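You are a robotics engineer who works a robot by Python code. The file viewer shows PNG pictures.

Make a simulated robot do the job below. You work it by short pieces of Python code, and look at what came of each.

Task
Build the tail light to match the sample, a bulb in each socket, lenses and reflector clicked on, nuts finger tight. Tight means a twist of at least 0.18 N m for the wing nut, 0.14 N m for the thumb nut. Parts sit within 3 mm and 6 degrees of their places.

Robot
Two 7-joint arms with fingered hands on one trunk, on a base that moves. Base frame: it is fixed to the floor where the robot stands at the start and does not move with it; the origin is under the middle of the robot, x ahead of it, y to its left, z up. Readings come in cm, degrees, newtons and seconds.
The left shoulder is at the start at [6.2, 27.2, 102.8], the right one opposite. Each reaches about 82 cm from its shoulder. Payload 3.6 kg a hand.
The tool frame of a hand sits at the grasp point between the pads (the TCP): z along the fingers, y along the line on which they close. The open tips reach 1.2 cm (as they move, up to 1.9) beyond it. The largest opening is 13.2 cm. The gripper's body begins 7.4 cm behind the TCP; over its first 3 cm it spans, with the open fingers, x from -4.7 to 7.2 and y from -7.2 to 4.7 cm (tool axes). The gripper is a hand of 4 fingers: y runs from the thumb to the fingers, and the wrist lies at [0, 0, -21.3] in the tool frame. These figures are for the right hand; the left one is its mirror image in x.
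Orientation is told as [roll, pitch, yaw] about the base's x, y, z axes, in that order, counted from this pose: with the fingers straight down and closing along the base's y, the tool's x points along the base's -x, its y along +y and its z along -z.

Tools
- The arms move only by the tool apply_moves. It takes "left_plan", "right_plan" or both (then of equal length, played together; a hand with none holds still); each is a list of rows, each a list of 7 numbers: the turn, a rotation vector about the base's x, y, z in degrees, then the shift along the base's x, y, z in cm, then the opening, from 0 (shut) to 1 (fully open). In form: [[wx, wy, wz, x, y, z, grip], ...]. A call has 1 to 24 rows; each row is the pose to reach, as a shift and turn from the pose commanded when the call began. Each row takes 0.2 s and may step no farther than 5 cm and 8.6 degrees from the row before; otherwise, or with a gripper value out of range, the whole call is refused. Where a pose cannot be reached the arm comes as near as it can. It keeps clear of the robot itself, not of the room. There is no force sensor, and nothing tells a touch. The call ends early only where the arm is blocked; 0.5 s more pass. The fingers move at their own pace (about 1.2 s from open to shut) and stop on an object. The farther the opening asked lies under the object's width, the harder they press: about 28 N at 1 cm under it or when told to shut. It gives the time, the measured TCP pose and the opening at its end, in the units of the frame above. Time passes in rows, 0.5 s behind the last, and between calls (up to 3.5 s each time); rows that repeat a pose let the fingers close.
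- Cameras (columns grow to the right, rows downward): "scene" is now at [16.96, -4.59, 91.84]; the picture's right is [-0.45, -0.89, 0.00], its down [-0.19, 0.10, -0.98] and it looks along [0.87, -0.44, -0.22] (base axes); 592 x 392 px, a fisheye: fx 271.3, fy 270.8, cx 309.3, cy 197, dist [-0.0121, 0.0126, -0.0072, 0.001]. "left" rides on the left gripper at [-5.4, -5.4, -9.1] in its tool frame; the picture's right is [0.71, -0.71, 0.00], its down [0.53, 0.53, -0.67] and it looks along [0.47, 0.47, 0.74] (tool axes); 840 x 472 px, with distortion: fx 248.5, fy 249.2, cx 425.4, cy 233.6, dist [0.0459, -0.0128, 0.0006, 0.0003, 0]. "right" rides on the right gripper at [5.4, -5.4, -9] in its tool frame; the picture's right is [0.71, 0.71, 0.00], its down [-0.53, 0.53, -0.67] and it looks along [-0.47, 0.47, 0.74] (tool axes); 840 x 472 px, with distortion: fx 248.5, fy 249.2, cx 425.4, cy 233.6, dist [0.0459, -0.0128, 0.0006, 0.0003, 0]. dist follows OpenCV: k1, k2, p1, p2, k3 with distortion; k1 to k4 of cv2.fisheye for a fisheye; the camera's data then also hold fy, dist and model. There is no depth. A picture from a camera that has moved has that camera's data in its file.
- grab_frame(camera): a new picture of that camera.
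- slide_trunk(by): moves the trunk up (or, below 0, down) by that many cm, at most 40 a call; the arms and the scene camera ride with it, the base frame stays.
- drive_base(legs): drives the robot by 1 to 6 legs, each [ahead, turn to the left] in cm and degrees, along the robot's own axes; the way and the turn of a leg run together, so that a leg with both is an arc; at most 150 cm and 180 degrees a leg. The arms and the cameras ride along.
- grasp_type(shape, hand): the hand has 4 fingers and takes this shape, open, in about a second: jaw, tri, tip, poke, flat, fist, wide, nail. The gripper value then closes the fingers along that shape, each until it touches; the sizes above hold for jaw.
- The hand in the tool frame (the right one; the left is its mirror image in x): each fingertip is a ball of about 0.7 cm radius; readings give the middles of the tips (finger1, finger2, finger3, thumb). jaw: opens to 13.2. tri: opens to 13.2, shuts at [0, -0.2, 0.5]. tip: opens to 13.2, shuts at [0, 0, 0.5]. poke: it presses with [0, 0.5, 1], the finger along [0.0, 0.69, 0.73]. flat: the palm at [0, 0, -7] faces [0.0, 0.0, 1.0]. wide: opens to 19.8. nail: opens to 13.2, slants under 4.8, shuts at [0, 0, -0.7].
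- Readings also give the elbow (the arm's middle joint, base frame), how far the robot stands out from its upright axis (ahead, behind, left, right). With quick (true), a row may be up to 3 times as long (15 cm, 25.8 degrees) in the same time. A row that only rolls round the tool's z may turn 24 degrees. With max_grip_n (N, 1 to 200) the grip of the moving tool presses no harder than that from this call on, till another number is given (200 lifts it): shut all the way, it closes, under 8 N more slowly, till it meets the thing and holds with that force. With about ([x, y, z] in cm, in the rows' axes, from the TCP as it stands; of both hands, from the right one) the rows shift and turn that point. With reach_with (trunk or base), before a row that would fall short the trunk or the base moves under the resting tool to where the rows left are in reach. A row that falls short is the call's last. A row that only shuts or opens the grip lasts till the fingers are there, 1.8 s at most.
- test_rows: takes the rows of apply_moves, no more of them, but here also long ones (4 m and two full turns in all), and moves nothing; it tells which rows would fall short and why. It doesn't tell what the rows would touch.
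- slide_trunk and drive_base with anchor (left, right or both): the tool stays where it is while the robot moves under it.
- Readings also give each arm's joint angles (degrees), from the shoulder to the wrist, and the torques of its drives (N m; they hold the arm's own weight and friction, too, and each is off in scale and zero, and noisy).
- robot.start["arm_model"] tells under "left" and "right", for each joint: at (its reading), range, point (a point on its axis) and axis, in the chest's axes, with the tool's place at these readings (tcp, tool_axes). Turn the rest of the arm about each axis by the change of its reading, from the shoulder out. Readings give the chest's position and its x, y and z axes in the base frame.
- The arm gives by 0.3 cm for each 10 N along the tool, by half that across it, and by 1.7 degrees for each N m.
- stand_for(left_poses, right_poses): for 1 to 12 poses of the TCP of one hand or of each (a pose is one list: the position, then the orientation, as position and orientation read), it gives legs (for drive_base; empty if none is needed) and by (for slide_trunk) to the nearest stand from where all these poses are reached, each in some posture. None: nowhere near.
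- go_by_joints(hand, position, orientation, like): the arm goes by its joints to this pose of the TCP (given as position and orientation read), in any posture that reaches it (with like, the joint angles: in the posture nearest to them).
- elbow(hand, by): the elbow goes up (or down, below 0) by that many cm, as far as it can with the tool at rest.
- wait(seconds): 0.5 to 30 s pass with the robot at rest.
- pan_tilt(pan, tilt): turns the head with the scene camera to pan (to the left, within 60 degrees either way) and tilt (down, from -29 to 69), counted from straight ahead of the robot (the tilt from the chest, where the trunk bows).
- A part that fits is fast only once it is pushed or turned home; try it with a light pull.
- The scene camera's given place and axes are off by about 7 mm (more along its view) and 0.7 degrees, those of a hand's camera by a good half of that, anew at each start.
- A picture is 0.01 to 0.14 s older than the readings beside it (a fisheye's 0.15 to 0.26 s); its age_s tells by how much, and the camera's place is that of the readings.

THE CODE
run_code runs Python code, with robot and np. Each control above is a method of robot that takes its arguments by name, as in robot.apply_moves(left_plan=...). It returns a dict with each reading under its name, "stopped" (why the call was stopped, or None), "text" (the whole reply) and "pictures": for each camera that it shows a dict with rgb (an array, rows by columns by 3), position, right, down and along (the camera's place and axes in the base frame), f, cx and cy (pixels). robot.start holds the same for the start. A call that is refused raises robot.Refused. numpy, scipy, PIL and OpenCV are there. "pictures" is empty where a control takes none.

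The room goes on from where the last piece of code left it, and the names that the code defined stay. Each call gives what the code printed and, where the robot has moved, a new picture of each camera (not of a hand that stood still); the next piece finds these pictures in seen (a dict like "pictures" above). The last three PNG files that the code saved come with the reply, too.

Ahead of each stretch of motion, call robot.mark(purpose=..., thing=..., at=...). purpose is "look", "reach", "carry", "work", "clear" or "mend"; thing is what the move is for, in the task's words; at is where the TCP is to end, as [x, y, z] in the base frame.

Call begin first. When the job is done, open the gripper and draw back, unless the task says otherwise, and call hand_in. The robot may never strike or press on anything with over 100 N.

Request:
begin()

```text
The code runs in /workdir/runs/start0.
time_s: 0.0
left_position: [41.32, 7.4, 116.75]
left_orientation: [-0.1, 0.1, -0.1]
left_opening: 13.19
left_shape: jaw
left_fingertips: [[-7.31, 0.0, 0.5], [-0.03, 7.3, 0.55], [7.34, 0.0, 0.46], [-0.02, -7.2, 0.5]]
left_joint angles: [136.4, 39.7, -74.2, 65.7, -52.8, 115.2, -23.8]
left_joint torques: [9.94, 4.4, 5.93, -2.12, 0.0, 0.01, -0.03]
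left_elbow: [28.88, 29.76, 124.22]
right_position: [34.62, -33.61, 119.45]
right_orientation: [-0.1, 0.1, 0.1]
right_opening: 13.2
right_shape: jaw
right_fingertips: [[7.2, 0.02, 0.46], [0.03, 7.22, 0.52], [-7.2, 0.04, 0.53], [-0.05, -7.41, 0.45]]
right_joint angles: [169.1, 77.0, -123.6, 85.4, 138.7, -115.2, -54.8]
right_joint torques: [6.23, -5.69, 3.75, -2.55, -0.05, -0.02, 0.06]
right_elbow: [13.04, -46.69, 126.68]
trunk travel left (down, up): [-27.5, 40.1]
robot x, y, heading: [-0.14, 0.1, 0.1]
stands out: [49.3, 25.6, 36.3, 54.4]
chest position: [2.48, 0.08, 99.72]
chest axes: [[0.9933, 0.0, -0.1159], [0.0, 1.0, 0.0], [0.1159, 0.0, 0.9933]]
head pan, tilt: [-26.9, 12.5]
at 0 s; pictures: scene, right, left
```

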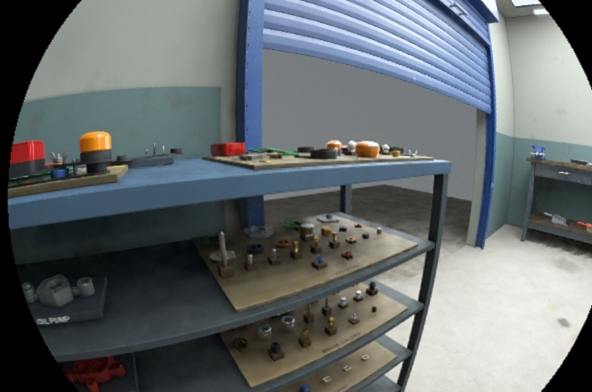

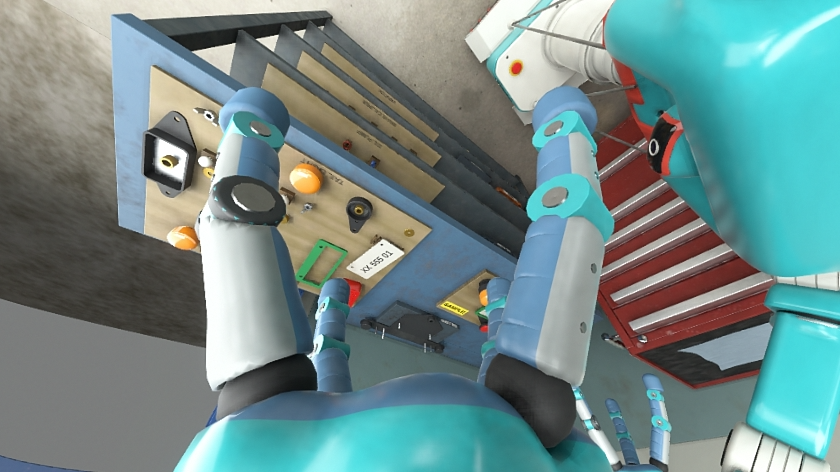

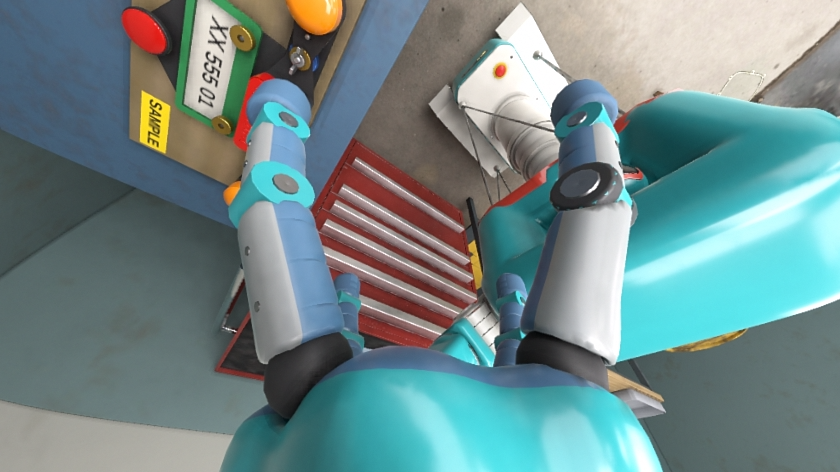

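```python
import json, os
print(os.getcwd())
s=robot.start
for k,v in s.items():
    if k not in('pictures','text'): print(k, v)
print(s.get('text'))
for c,p in s['pictures'].items():
    print(c,{k:v for k,v in p.items() if k!='rgb'})
print([m for m in dir(robot) if not m.startswith('_')])
```

```text
/workdir/runs/start0
stopped None
time_s 0.0
left_position [41.32, 7.4, 116.75]
left_orientation [-0.1, 0.1, -0.1]
left_opening 13.19
left_shape jaw
left_fingertips [[-7.31, 0.0, 0.5], [-0.03, 7.3, 0.55], [7.34, 0.0, 0.46], [-0.02, -7.2, 0.5]]
left_joint angles [136.4, 39.7, -74.2, 65.7, -52.8, 115.2, -23.8]
left_joint torques [9.94, 4.4, 5.93, -2.12, 0.0, 0.01, -0.03]
left_elbow [28.88, 29.76, 124.22]
right_position [34.62, -33.61, 119.45]
right_orientation [-0.1, 0.1, 0.1]
right_opening 13.2
right_shape jaw
right_fingertips [[7.2, 0.02, 0.46], [0.03, 7.22, 0.52], [-7.2, 0.04, 0.53], [-0.05, -7.41, 0.45]]
right_joint angles [169.1, 77.0, -123.6, 85.4, 138.7, -115.2, -54.8]
right_joint torques [6.23, -5.69, 3.75, -2.55, -0.05, -0.02, 0.06]
right_elbow [13.04, -46.69, 126.68]
trunk travel left (down, up) [-27.5, 40.1]
robot x, y, heading [-0.14, 0.1, 0.1]
stands out [49.3, 25.6, 36.3, 54.4]
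chest position [2.48, 0.08, 99.72]
chest axes [[0.9933, 0.0, -0.1159], [0.0, 1.0, 0.0], [0.1159, 0.0, 0.9933]]
head pan, tilt [-26.9, 12.5]
arm_model {'left': {'at': [136.4, 39.66, -74.16, 65.74, -52.79, 115.23, -23.75], 'range': [[-66.0, 170.0], [-23.0, 147.0], [-147.0, 147.0], [2.0, 144.0], [-164.0, 164.0], [-115.0, 115.0], [-172.0, 172.0]], 'point': [[1.9, 21.46, 0.14], [3.28, 27.24, 3.45], [9.24, 28.81, 10.5], [23.31, 29.6, 27.44], [27.82, 23.59, 33.53], [33.94, 7.38, 42.65], [34.58, 7.38, 37.18]], 'axis': [[0.0002, -0.9553, -0.2955], [-0.7247, -0.2038, 0.6583], [-0.6367, -0.1675, -0.7527], [0.7691, -0.0672, -0.6356], [-0.3125, 0.8279, -0.4657], [0.9091, 0.4028, 0.106], [-0.1159, 0.0002, 0.9933]], 'slides': [False, False, False, False, False, False, False], 'tcp': [36.4, 7.37, 21.5], 'tool_axes': [[-0.9933, 0.0, -0.1159], [0.0, 1.0, -0.0002], [0.1159, -0.0002, -0.9933]]}, 'right': {'at': [169.11, 76.97, -123.6, 85.39, 138.75, -115.23, -54.8], 'range': [[-66.0, 170.0], [-23.0, 147.0], [-147.0, 147.0], [2.0, 144.0], [-164.0, 164.0], [-115.0, 115.0], [-172.0, 172.0]], 'point': [[1.9, -21.46, 0.14], [2.28, -27.08, 3.95], [3.16, -33.44, 10.76], [7.21, -46.59, 27.97], [13.63, -43.89, 34.67], [27.04, -33.67, 44.64], [27.67, -33.67, 39.17]], 'axis': [[-0.0002, -0.9553, 0.2955], [0.9821, -0.0559, -0.1798], [0.0945, -0.6795, 0.7276], [-0.7279, 0.4514, 0.5161], [0.6845, 0.5219, 0.509], [0.5733, -0.8167, 0.0662], [0.1155, 0.0005, -0.9933]], 'slides': [False, False, False, False, False, False, False], 'tcp': [29.5, -33.66, 23.49], 'tool_axes': [[-0.9933, -0.0009, -0.1155], [-0.001, 1.0, 0.0004], [0.1155, 0.0005, -0.9933]]}}
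time_s: 0.0
left_position: [41.32, 7.4, 116.75]
left_orientation: [-0.1, 0.1, -0.1]
left_opening: 13.19
left_shape: jaw
left_fingertips: [[-7.31, 0.0, 0.5], [-0.03, 7.3, 0.55], [7.34, 0.0, 0.46], [-0.02, -7.2, 0.5]]
left_joint angles: [136.4, 39.7, -74.2, 65.7, -52.8, 115.2, -23.8]
left_joint torques: [9.94, 4.4, 5.93, -2.12, 0.0, 0.01, -0.03]
left_elbow: [28.88, 29.76, 124.22]
right_position: [34.62, -33.61, 119.45]
right_orientation: [-0.1, 0.1, 0.1]
right_opening: 13.2
right_shape: jaw
right_fingertips: [[7.2, 0.02, 0.46], [0.03, 7.22, 0.52], [-7.2, 0.04, 0.53], [-0.05, -7.41, 0.45]]
right_joint angles: [169.1, 77.0, -123.6, 85.4, 138.7, -115.2, -54.8]
right_joint torques: [6.23, -5.69, 3.75, -2.55, -0.05, -0.02, 0.06]
right_elbow: [13.04, -46.69, 126.68]
trunk travel left (down, up): [-27.5, 40.1]
robot x, y, heading: [-0.14, 0.1, 0.1]
stands out: [49.3, 25.6, 36.3, 54.4]
chest position: [2.48, 0.08, 99.72]
chest axes: [[0.9933, 0.0, -0.1159], [0.0, 1.0, 0.0], [0.1159, 0.0, 0.9933]]
head pan, tilt: [-26.9, 12.5]
scene {'position': array([16.96, -4.59, 91.84]), 'right': array([-4.532e-01, -8.914e-01,  3.000e-04]), 'down': array([-0.1938,  0.0982, -0.9761]), 'along': array([ 0.8701, -0.4424, -0.2173]), 'f': 271.3, 'cx': 309.3, 'cy': 197.0, 'fy': 270.8, 'dist': array([-0.0121,  0.0126, -0.0072,  0.001 ]), 'model': 'fisheye', 'age_s': 0.213}
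right {'position': array([ 29.36, -39.26, 128.63]), 'right': array([-0.7082,  0.706 ,  0.0031]), 'down': array([0.5274, 0.526 , 0.6672]), 'along': array([ 0.4694,  0.4742, -0.7448]), 'f': 248.5, 'cx': 425.4, 'cy': 233.6, 'fy': 249.2, 'dist': array([ 0.0459, -0.0128,  0.0006,  0.0003,  0.    ]), 'model': 'radial', 'age_s': 0.098}
left {'position': array([ 46.55,   2.  , 125.74]), 'right': array([-7.085e-01, -7.057e-01,  7.000e-04]), 'down': array([-0.5245,  0.5273,  0.6684]), 'along': array([-0.4721,  0.4732, -0.7437]), 'f': 248.5, 'cx': 425.4, 'cy': 233.6, 'fy': 249.2, 'dist': array([ 0.0459, -0.0128,  0.0006,  0.0003,  0.    ]), 'model': 'radial', 'age_s': 0.098}
['Refused', 'start']
at 0 s; pictures: none, as the robot has not moved
```

```python
import cv2, numpy as np
from PIL import Image
from scipy.spatial.transform import Rotation as Rot
np.set_printoptions(precision=2, suppress=True, linewidth=160)
def Kof(p): return np.array([[p['f'],0,p['cx']],[0,p['fy'],p['cy']],[0,0,1.]])
def Rof(p): return np.array([p['right'],p['down'],p['along']],float)
def ray(p,uv):
    uv=np.array(uv,float).reshape(-1,1,2)
    if p['model']=='fisheye':
        n=cv2.fisheye.undistortPoints(uv,Kof(p),np.array(p['dist'],float).reshape(4,1))
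    else:
        n=cv2.undistortPointsIter(uv,Kof(p),np.array(p['dist'],float),None,None,(3,100,1e-9))
    n=n.reshape(-1,2); d=np.c_[n,np.ones(len(n))]@Rof(p)
    return d/np.linalg.norm(d,axis=1,keepdims=True)
def proj(p,X):
    X=np.array(X,float).reshape(-1,3); c=(X-p['position'])@Rof(p).T
    if p['model']=='fisheye':
        r=np.hypot(c[:,0],c[:,1]); th=np.arctan2(r,c[:,2]); k=p['dist']
        td=th*(1+k[0]*th**2+k[1]*th**4+k[2]*th**6+k[3]*th**8); s=td/np.maximum(r,1e-9)
        return np.c_[p['f']*c[:,0]*s+p['cx'],p['fy']*c[:,1]*s+p['cy']]
    x=c[:,0]/c[:,2]; y=c[:,1]/c[:,2]; k1,k2,p1,p2,k3=p['dist']; r2=x*x+y*y
    f=1+k1*r2+k2*r2**2+k3*r2**3
    xd=x*f+2*p1*x*y+p2*(r2+2*x*x); yd=y*f+p1*(r2+2*y*y)+2*p2*x*y
    o=np.c_[p['f']*xd+p['cx'],p['fy']*yd+p['cy']]
    o[(c[:,2]<=0.05)|(r2>5.5)]=-1e4
    return o
def onz(p,uv,z):
    d=ray(p,uv); t=(z-p['position'][2])/d[:,2]; return p['position']+d*t[:,None]
def tri(obs):
    A=np.zeros((3,3)); b=np.zeros(3); L=[]
    for p,uv in obs:
        d=ray(p,uv)[0]; M=np.eye(3)-np.outer(d,d); A+=M; b+=M@p['position']; L.append((M,p['position']))
    X=np.linalg.solve(A,b); return X,[round(float(np.linalg.norm(M@(X-o))),2) for M,o in L]
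def crop(p,x0,y0,x1,y1,s=4,name='c.png',grid=20,gam=1.0):
    im=p['rgb'][y0:y1,x0:x1]
    if gam!=1.0: im=(255*(im/255.)**gam).astype(np.uint8)
    im=cv2.resize(np.ascontiguousarray(im),None,fx=s,fy=s,interpolation=cv2.INTER_CUBIC)
    if grid:
        for x in range((x0//grid+1)*grid,x1,grid):
            X=int((x-x0+.5)*s); cv2.line(im,(X,0),(X,8),(255,255,0),1); cv2.putText(im,str(x),(X-12,20),0,0.38,(255,255,0),1)
        for y in range((y0//grid+1)*grid,y1,grid):
            Y=int((y-y0+.5)*s); cv2.line(im,(0,Y),(8,Y),(255,255,0),1); cv2.putText(im,str(y),(10,Y+4),0,0.38,(255,255,0),1)
    Image.fromarray(im).save(name)
def ortho(p,xr,yr,z,ppc=20,name='o.png',grid=2,gam=1.0,marks=None):
    # top view: up = +x, left = +y
    H=int((xr[1]-xr[0])*ppc); W=int((yr[1]-yr[0])*ppc)
    xs=xr[1]-(np.arange(H)+.5)/ppc; ys=yr[1]-(np.arange(W)+.5)/ppc
    Y,X=np.meshgrid(ys,xs); P=np.c_[X.ravel(),Y.ravel(),np.full(X.size,z)]
    uv=proj(p,P).astype(np.float32)
    im=cv2.remap(p['rgb'],uv[:,0].reshape(H,W),uv[:,1].reshape(H,W),cv2.INTER_CUBIC)
    if gam!=1.0: im=(255*(im/255.)**gam).astype(np.uint8)
    if grid:
        for x in np.arange(np.ceil(xr[0]/grid)*grid,xr[1],grid):
            r=int((xr[1]-x)*ppc); cv2.line(im,(0,r),(8,r),(255,255,0),1); cv2.putText(im,'%g'%x,(10,r+4),0,0.38,(255,255,0),1)
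            for y in np.arange(np.ceil(yr[0]/grid)*grid,yr[1],grid):
                cv2.circle(im,(int((yr[1]-y)*ppc),r),1,(0,255,255),-1)
        for y in np.arange(np.ceil(yr[0]/grid)*grid,yr[1],grid):
            c=int((yr[1]-y)*ppc); cv2.line(im,(c,0),(c,8),(255,255,0),1); cv2.putText(im,'%g'%y,(c-10,20),0,0.38,(255,255,0),1)
    if marks is not None:
        for m in marks:
            cv2.drawMarker(im,(int((yr[1]-m[1])*ppc),int((xr[1]-m[0])*ppc)),(255,0,255),cv2.MARKER_CROSS,9,1)
    if name: Image.fromarray(im).save(name)
    return im
P0=robot.start['pictures']
crop(P0['right'],120,40,520,380,3,'a.png')
crop(P0['left'],100,0,400,230,4,'b.png')
crop(P0['scene'],0,110,460,220,3,'c.png')
```

```text
at 0 s; pictures: a.png, b.png, c.png
```

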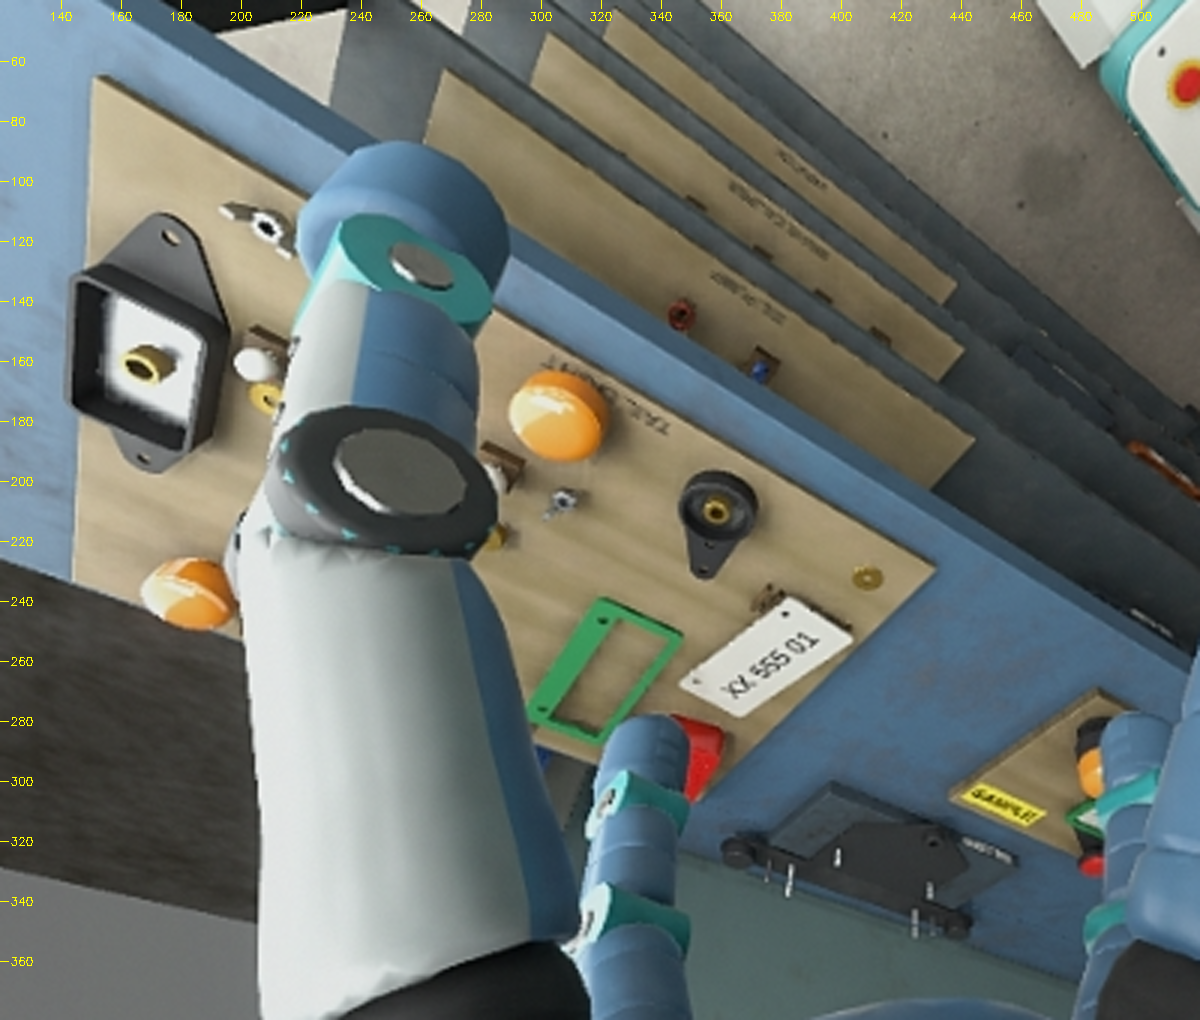

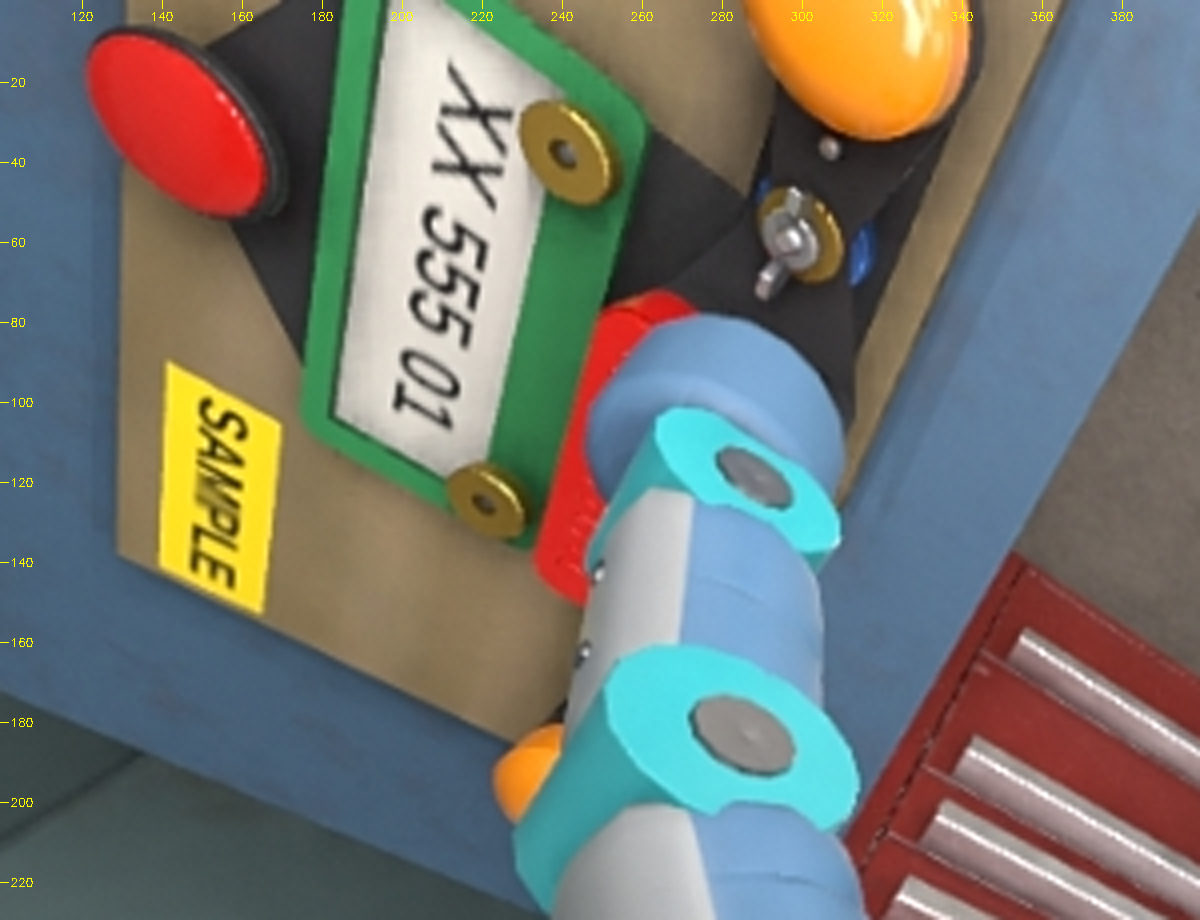

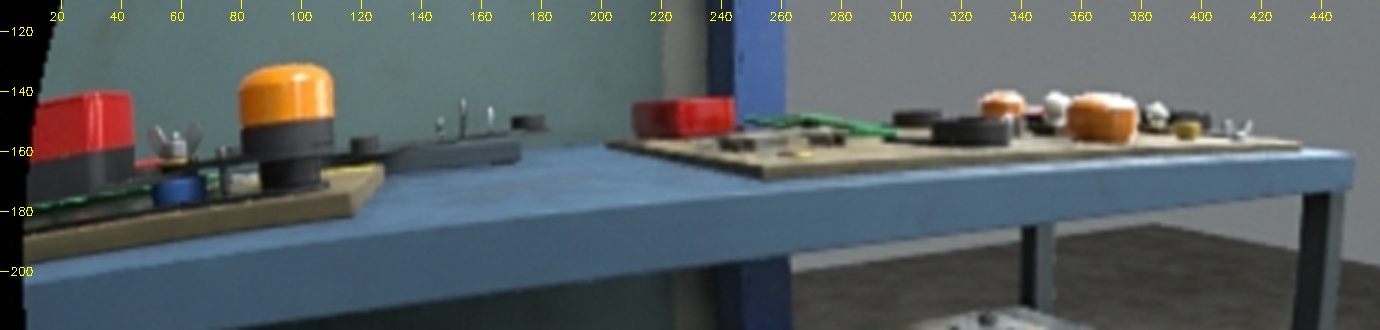

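```python
print(tri([(P0['right'],(431,229)),(P0['scene'],(254,165))]))
print(tri([(P0['right'],(151,65)),(P0['scene'],(433,156))]))
print(tri([(P0['right'],(306,176)),(P0['scene'],(367,141))]))
print(tri([(P0['right'],(365,322)),(P0['scene'],(176,148))]))
print(tri([(P0['left'],(297,59)),(P0['scene'],(59,153))]))
ortho(P0['right'],(30,100),(-85,25),87,10,'a.png',5)
ortho(P0['left'],(25,75),(-10,45),87,16,'b.png',5)
```

```text
(array([ 52.74, -14.09,  88.42]), [0.3, 0.3])
(array([ 59.1 , -60.39,  88.38]), [0.15, 0.15])
(array([ 58.11, -38.3 ,  91.26]), [0.28, 0.28])
(array([90.73, -3.04, 90.54]), [0.17, 0.17])
(array([53.64, 14.13, 92.43]), [0.89, 0.89])
at 0 s; pictures: a.png, b.png
```

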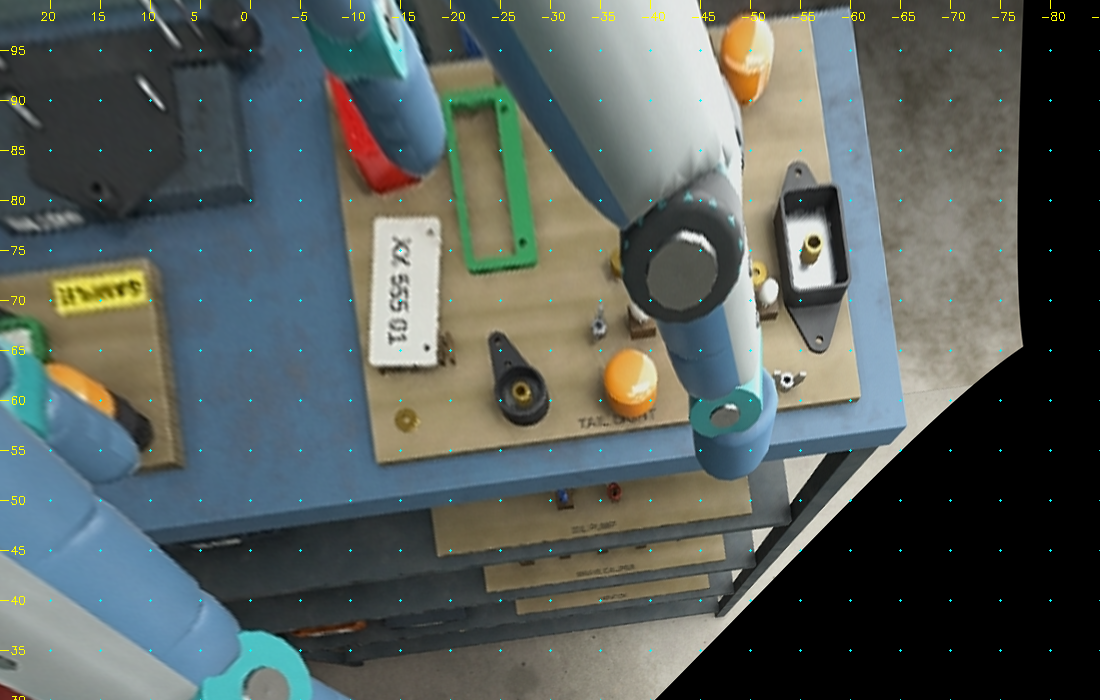

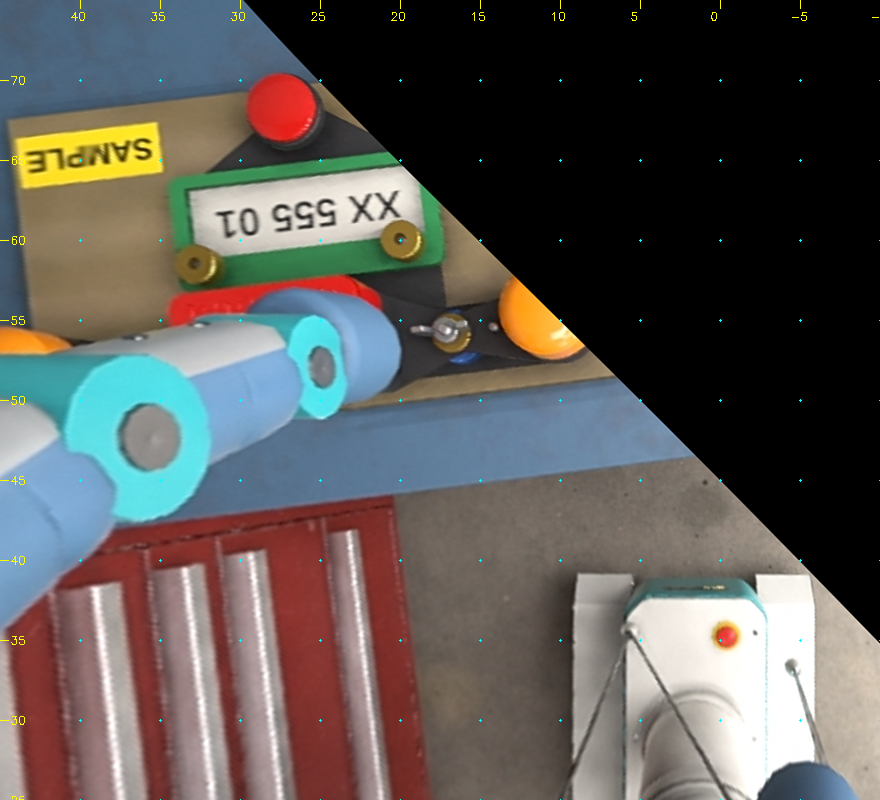

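```python
robot.mark(purpose='look',thing='sample, tail light base and parts',at=[34.6,-33.6,152])
r=robot.slide_trunk(by=33); print(r['text'])
r=robot.pan_tilt(pan=-5,tilt=36); print(r['text'])
```

```text
time_s: 4.6
left_position: [41.24, 7.31, 149.73]
left_orientation: [-0.1, 0.1, -0.1]
left_opening: 13.19
left_shape: jaw
left_fingertips: [[-7.31, 0.0, 0.5], [-0.03, 7.3, 0.55], [7.34, 0.0, 0.46], [-0.02, -7.2, 0.5]]
left_joint angles: [129.7, 35.6, -76.1, 58.9, -54.2, 115.2, -29.6]
left_joint torques: [10.75, 4.64, 5.82, -2.32, 0.0, 0.11, -0.07]
left_elbow: [26.75, 28.36, 157.41]
right_position: [34.58, -33.65, 152.47]
right_orientation: [0.0, 0.2, 0.1]
right_opening: 13.2
right_shape: jaw
right_fingertips: [[7.2, 0.02, 0.46], [0.03, 7.22, 0.52], [-7.2, 0.04, 0.53], [-0.05, -7.41, 0.45]]
right_joint angles: [154.1, 74.4, -116.3, 81.3, 136.7, -115.0, -56.5]
right_joint torques: [7.61, -4.9, 4.2, -2.35, 0.05, -0.11, 0.09]
right_elbow: [12.39, -46.09, 159.88]
trunk travel left (down, up): [-60.5, 7.1]
robot x, y, heading: [-0.14, 0.1, 0.1]
stands out: [49.4, 25.6, 35.2, 53.7]
chest position: [0.15, -0.01, 132.8]
chest axes: [[1.0, 0.0, -0.002], [0.0, 1.0, 0.0], [0.002, 0.0, 1.0]]
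head pan, tilt: [-26.9, 12.5]
time_s: 5.8
left_position: [41.23, 7.29, 149.78]
left_orientation: [-0.1, 0.1, -0.1]
left_opening: 13.19
left_shape: jaw
left_fingertips: [[-7.31, 0.0, 0.5], [-0.03, 7.3, 0.55], [7.34, 0.0, 0.46], [-0.02, -7.2, 0.5]]
left_joint angles: [129.8, 35.6, -76.1, 58.8, -54.2, 115.2, -29.6]
left_joint torques: [10.27, 5.1, 5.7, -2.12, -0.01, 0.04, -0.04]
left_elbow: [26.62, 28.25, 157.57]
right_position: [34.57, -33.65, 152.52]
right_orientation: [0.0, 0.2, 0.1]
right_opening: 13.2
right_shape: jaw
right_fingertips: [[7.2, 0.02, 0.46], [0.03, 7.22, 0.52], [-7.2, 0.04, 0.53], [-0.05, -7.41, 0.45]]
right_joint angles: [154.1, 74.4, -116.3, 81.2, 136.7, -115.1, -56.5]
right_joint torques: [7.24, -4.84, 4.02, -2.52, -0.03, -0.01, 0.06]
right_elbow: [12.39, -46.09, 159.88]
trunk travel left (down, up): [-60.5, 7.1]
robot x, y, heading: [-0.14, 0.1, 0.1]
stands out: [49.3, 25.6, 35.2, 53.7]
chest position: [0.16, -0.01, 132.81]
chest axes: [[1.0, 0.0, -0.002], [0.0, 1.0, 0.0], [0.002, 0.0, 1.0]]
head pan, tilt: [-4.9, 35.9]
at 6 s; pictures: scene, right, left
```

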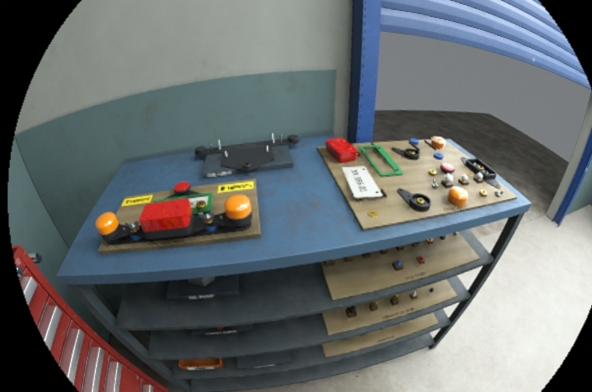

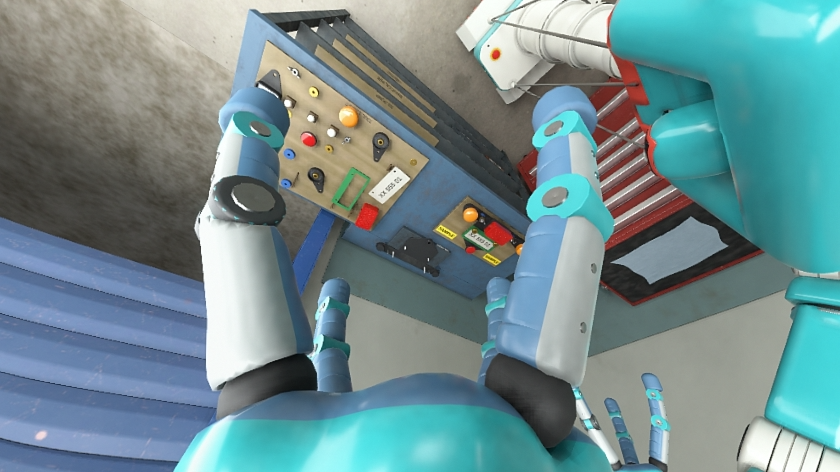

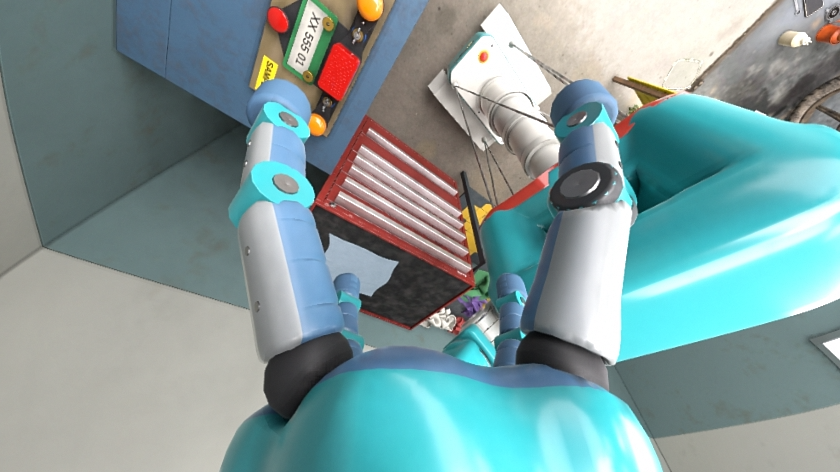

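```python
P1=dict(seen)
print({k:v for k,v in P1['scene'].items() if k!='rgb'})
crop(P1['scene'],85,120,315,260,6,'a.png')
crop(P1['scene'],310,125,530,240,6,'b.png')
crop(P1['right'],240,30,540,290,4,'c.png')
```

```text
{'position': array([ 16.98,  -0.82, 121.56]), 'right': array([-0.09, -1.  ,  0.  ]), 'down': array([-0.58,  0.05, -0.81]), 'along': array([ 0.81, -0.07, -0.59]), 'f': 271.3, 'cx': 309.3, 'cy': 197.0, 'fy': 270.8, 'dist': array([-0.01,  0.01, -0.01,  0.  ]), 'model': 'fisheye', 'age_s': 0.202}
at 6 s; pictures: a.png, b.png, c.png
```

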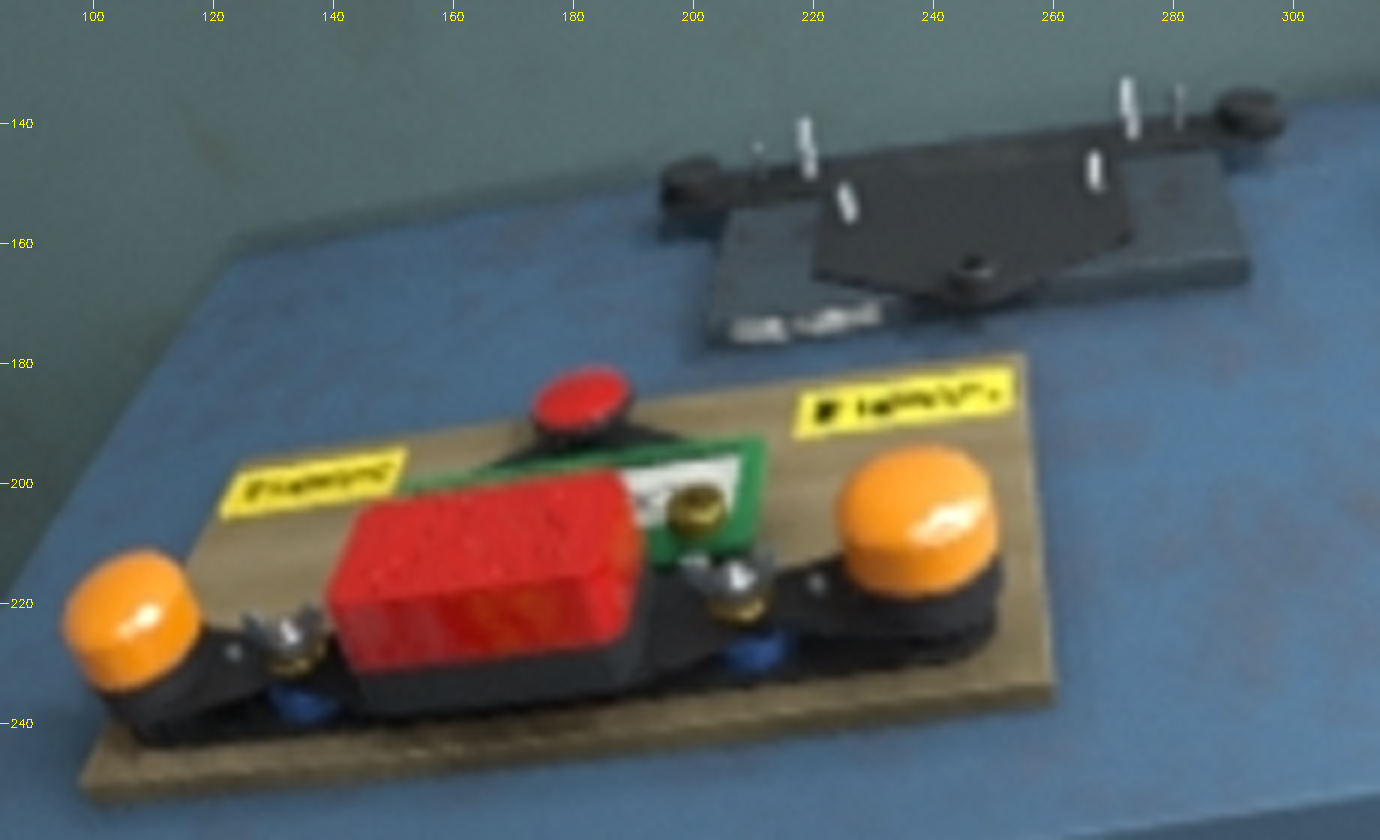

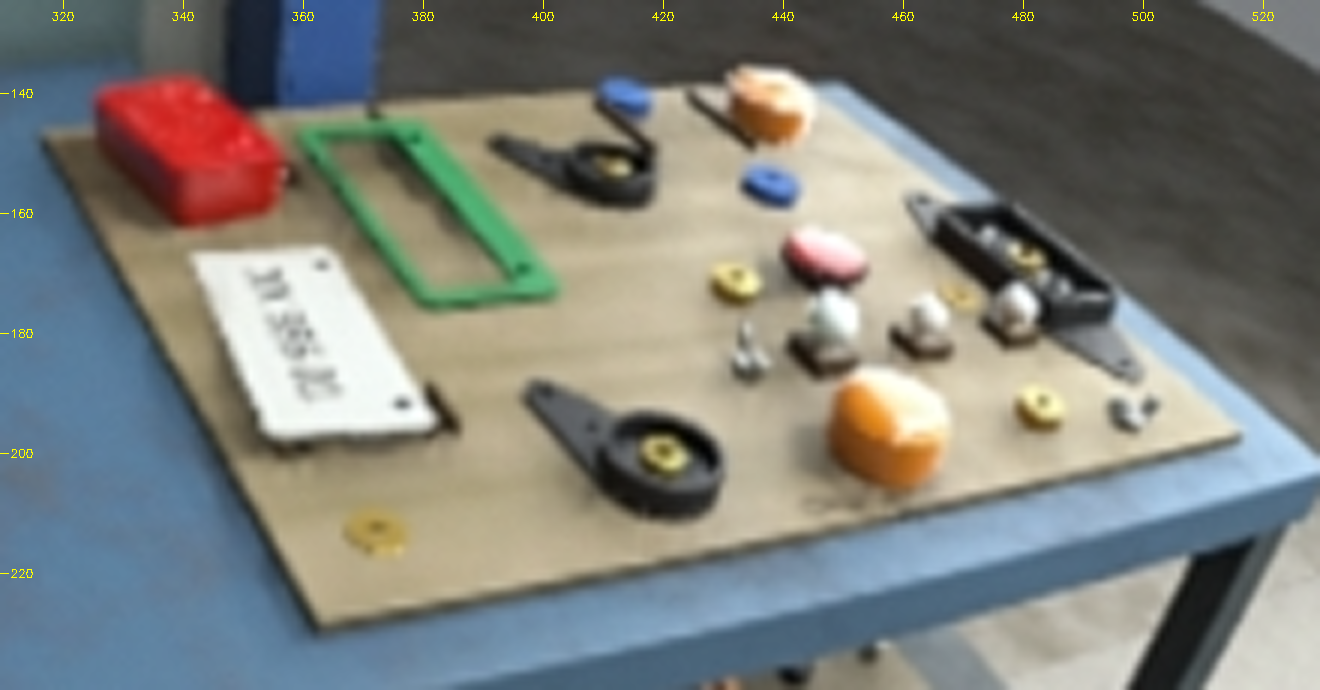

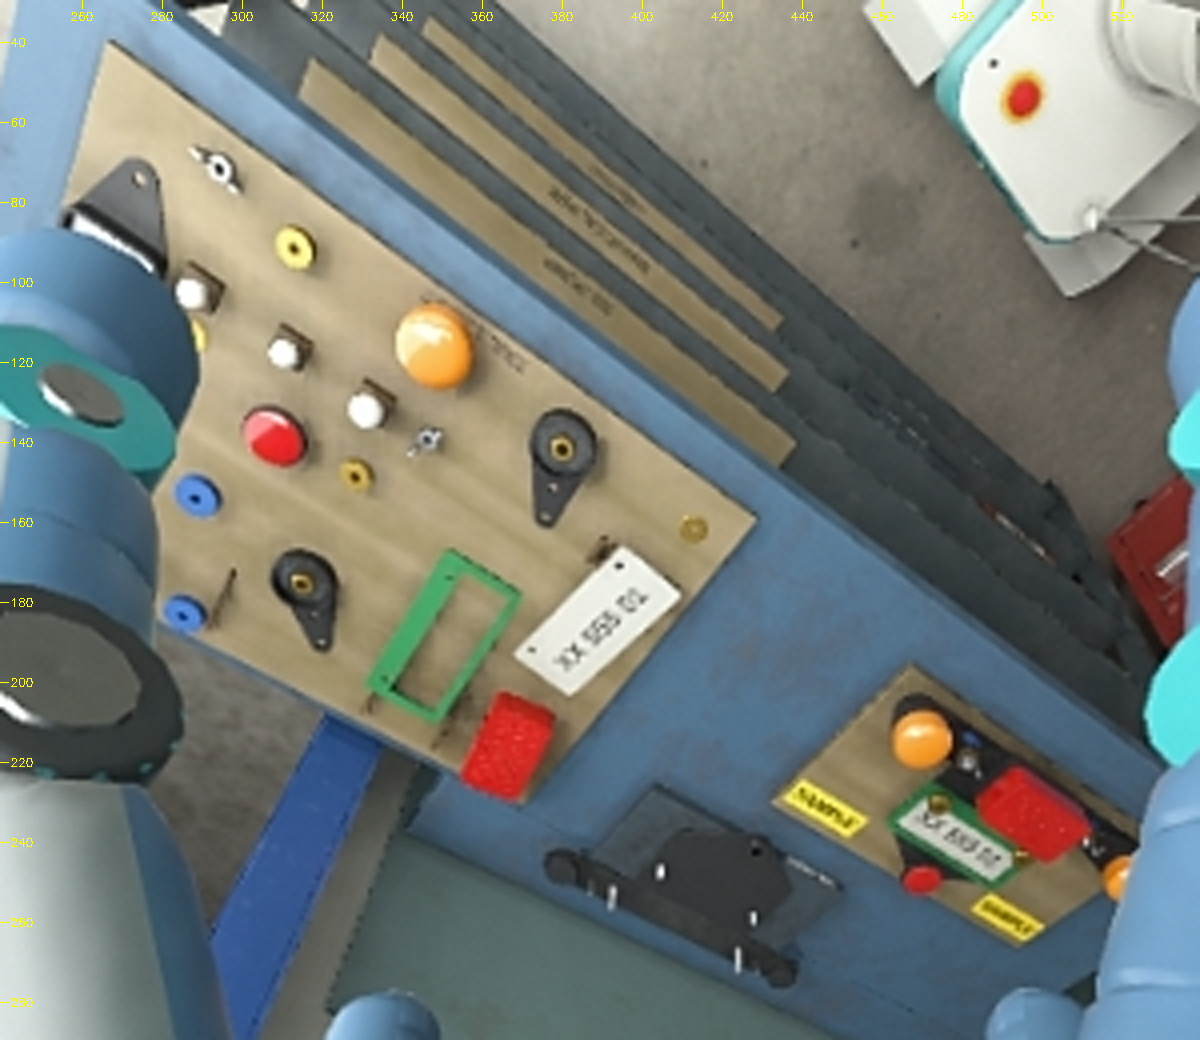

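```python
S=P1['scene'];R1=P1['right']
F={'studR_top':((272.3,133),(392.3,256.5)),'studR_bot':((273.2,142),(393,251)),'studL_top':((218.6,139.5),(424,272)),'studL_bot':((219.5,149),(424.2,266.5)),
'boardNL':((362.5,229),(428.5,159)),'boardNR':((516.5,197),(266.5,39.5)),'boardFL':((316.5,146.5),(370.5,229.5)),
'sampNR':((260,233.5),(467.5,195.5)),'sampFR':((255,178.5),(432.5,230)),'fixNR':((292.5,162.5),(403.5,226)),'refl_sock':((247,163.5),(428.5,242))}
for k,(a,b) in F.items(): print(k,*tri([(S,a),(R1,b)]))
ortho(S,(35,105),(-70,60),88.2,10,'a.png',5)
ortho(R1,(35,105),(-70,60),88.2,10,'b.png',5)
```

```text
studR_top [91.58  4.03 91.64] [0.56, 0.56]
studR_bot [91.39  3.91 88.77] [0.53, 0.53]
studL_top [89.25 19.87 91.81] [0.67, 0.67]
studL_bot [89.24 20.04 88.68] [0.61, 0.61]
boardNL [ 53.01 -13.78  87.51] [0.24, 0.24]
boardNR [ 59.37 -60.75  87.39] [0.26, 0.26]
boardFL [89.78 -9.03 87.25] [0.32, 0.32]
sampNR [52.63  5.14 88.22] [0.2, 0.2]
sampFR [72.14  7.74 88.08] [0.48, 0.48]
fixNR [78.58 -1.57 88.26] [0.33, 0.33]
refl_sock [76.59  9.97 89.89] [0.49, 0.49]
at 6 s; pictures: a.png, b.png
```

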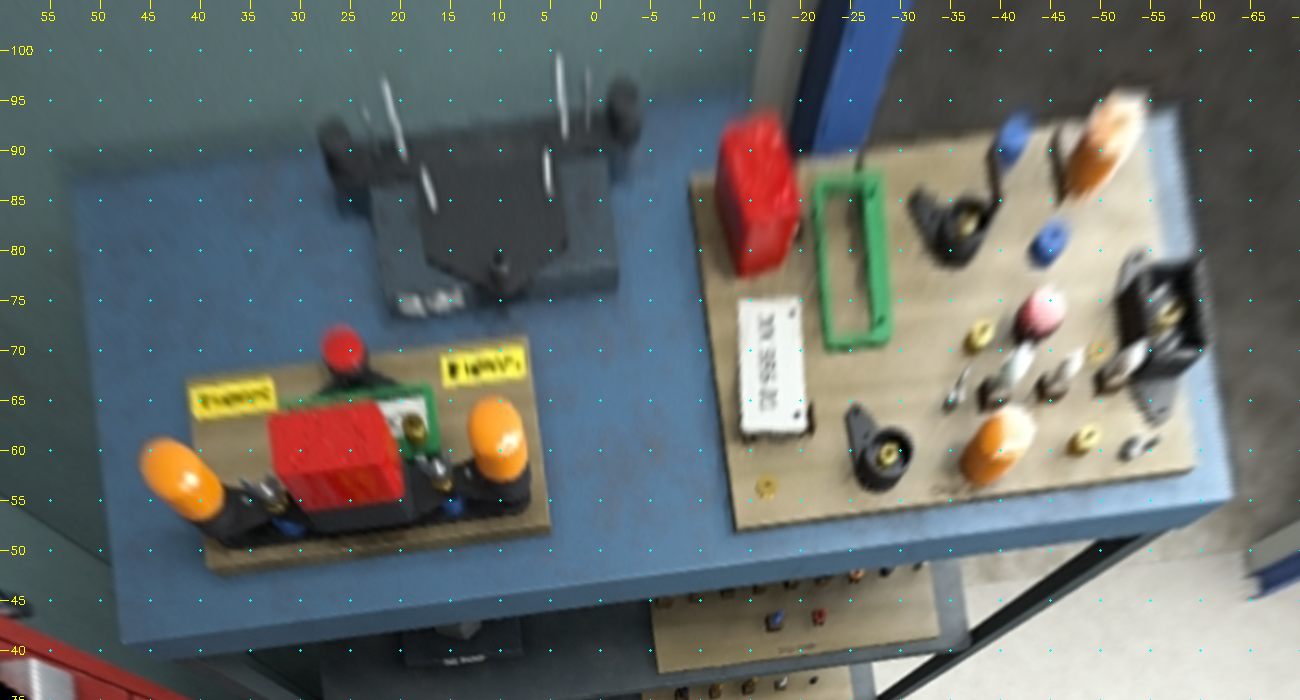

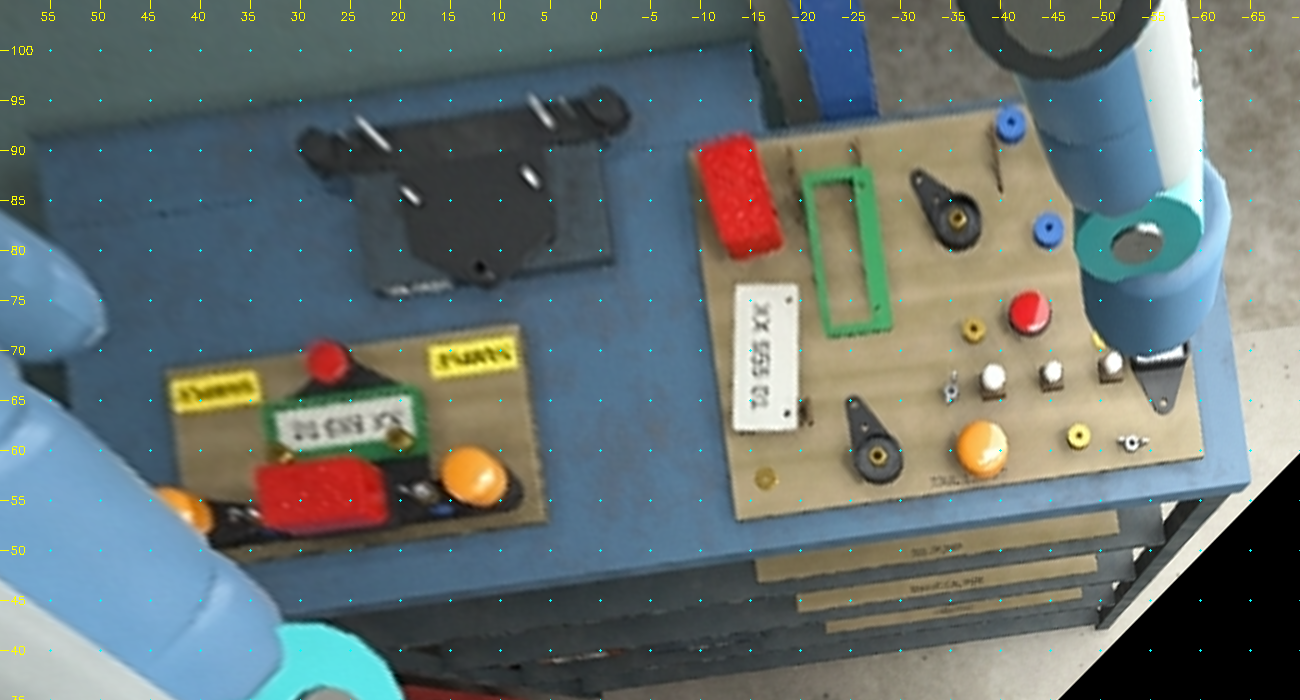

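```python
def q(**k):
    try:
        r=robot.stand_for(**k); print({a:b for a,b in r.items() if a not in('pictures',)})
    except Exception as e: print('ERR',e)
base=[[91.4,3.9,92,0,0,0],[89.2,20,92,0,0,0],[92.3,-2.5,93,0,0,0],[88.3,26.5,93,0,0,0],[76.6,10,91,0,0,0]]
parts=[[57,-16.5,88,0,0,0],[61,-53,88,0,0,0],[91,-41,89,0,0,0],[88,-49,90,0,0,0],[85,-14,90,0,0,0],[72,-56,90,0,0,0]]
q(right_poses=base)
q(left_poses=base)
q(right_poses=parts)
q(right_poses=base+parts)
q(left_poses=base,right_poses=parts)
q(right_poses=base[:1])
```

```text
{'stopped': None, 'text': 'legs: [[0.0, 26.6], [16.77, 0.0], [0.0, 63.4]]\nby: -20.0', 'legs': [[0.0, 26.6], [16.77, 0.0], [0.0, 63.4]], 'by': -20.0}
{'stopped': None, 'text': 'legs: [[15.0, 0.0], [0.0, -60.0]]\nby: -20.0', 'legs': [[15.0, 0.0], [0.0, -60.0]], 'by': -20.0}
{'stopped': None, 'text': 'legs: [[0.0, -56.3], [27.04, 0.0], [0.0, 116.3]]\nby: -30.0', 'legs': [[0.0, -56.3], [27.04, 0.0], [0.0, 116.3]], 'by': -30.0}
{'stopped': None, 'text': 'legs: None\nby: None', 'legs': None, 'by': None}
{'stopped': None, 'text': 'legs: None\nby: None', 'legs': None, 'by': None}
{'stopped': None, 'text': 'legs: [[0.0, -33.7], [27.04, 0.0], [0.0, 123.7]]\nby: -10.0', 'legs': [[0.0, -33.7], [27.04, 0.0], [0.0, 123.7]], 'by': -10.0}
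at 6 s; pictures: scene
```

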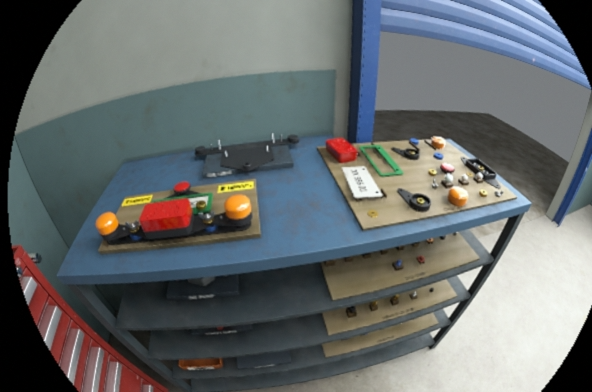

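```python
crop(P1['left'],380,0,640,200,5,'a.png')
crop(P0['left'],380,0,640,200,5,'b.png')
crop(P1['right'],400,0,640,130,5,'c.png')
```

```text
at 6 s; pictures: a.png, b.png, c.png
```

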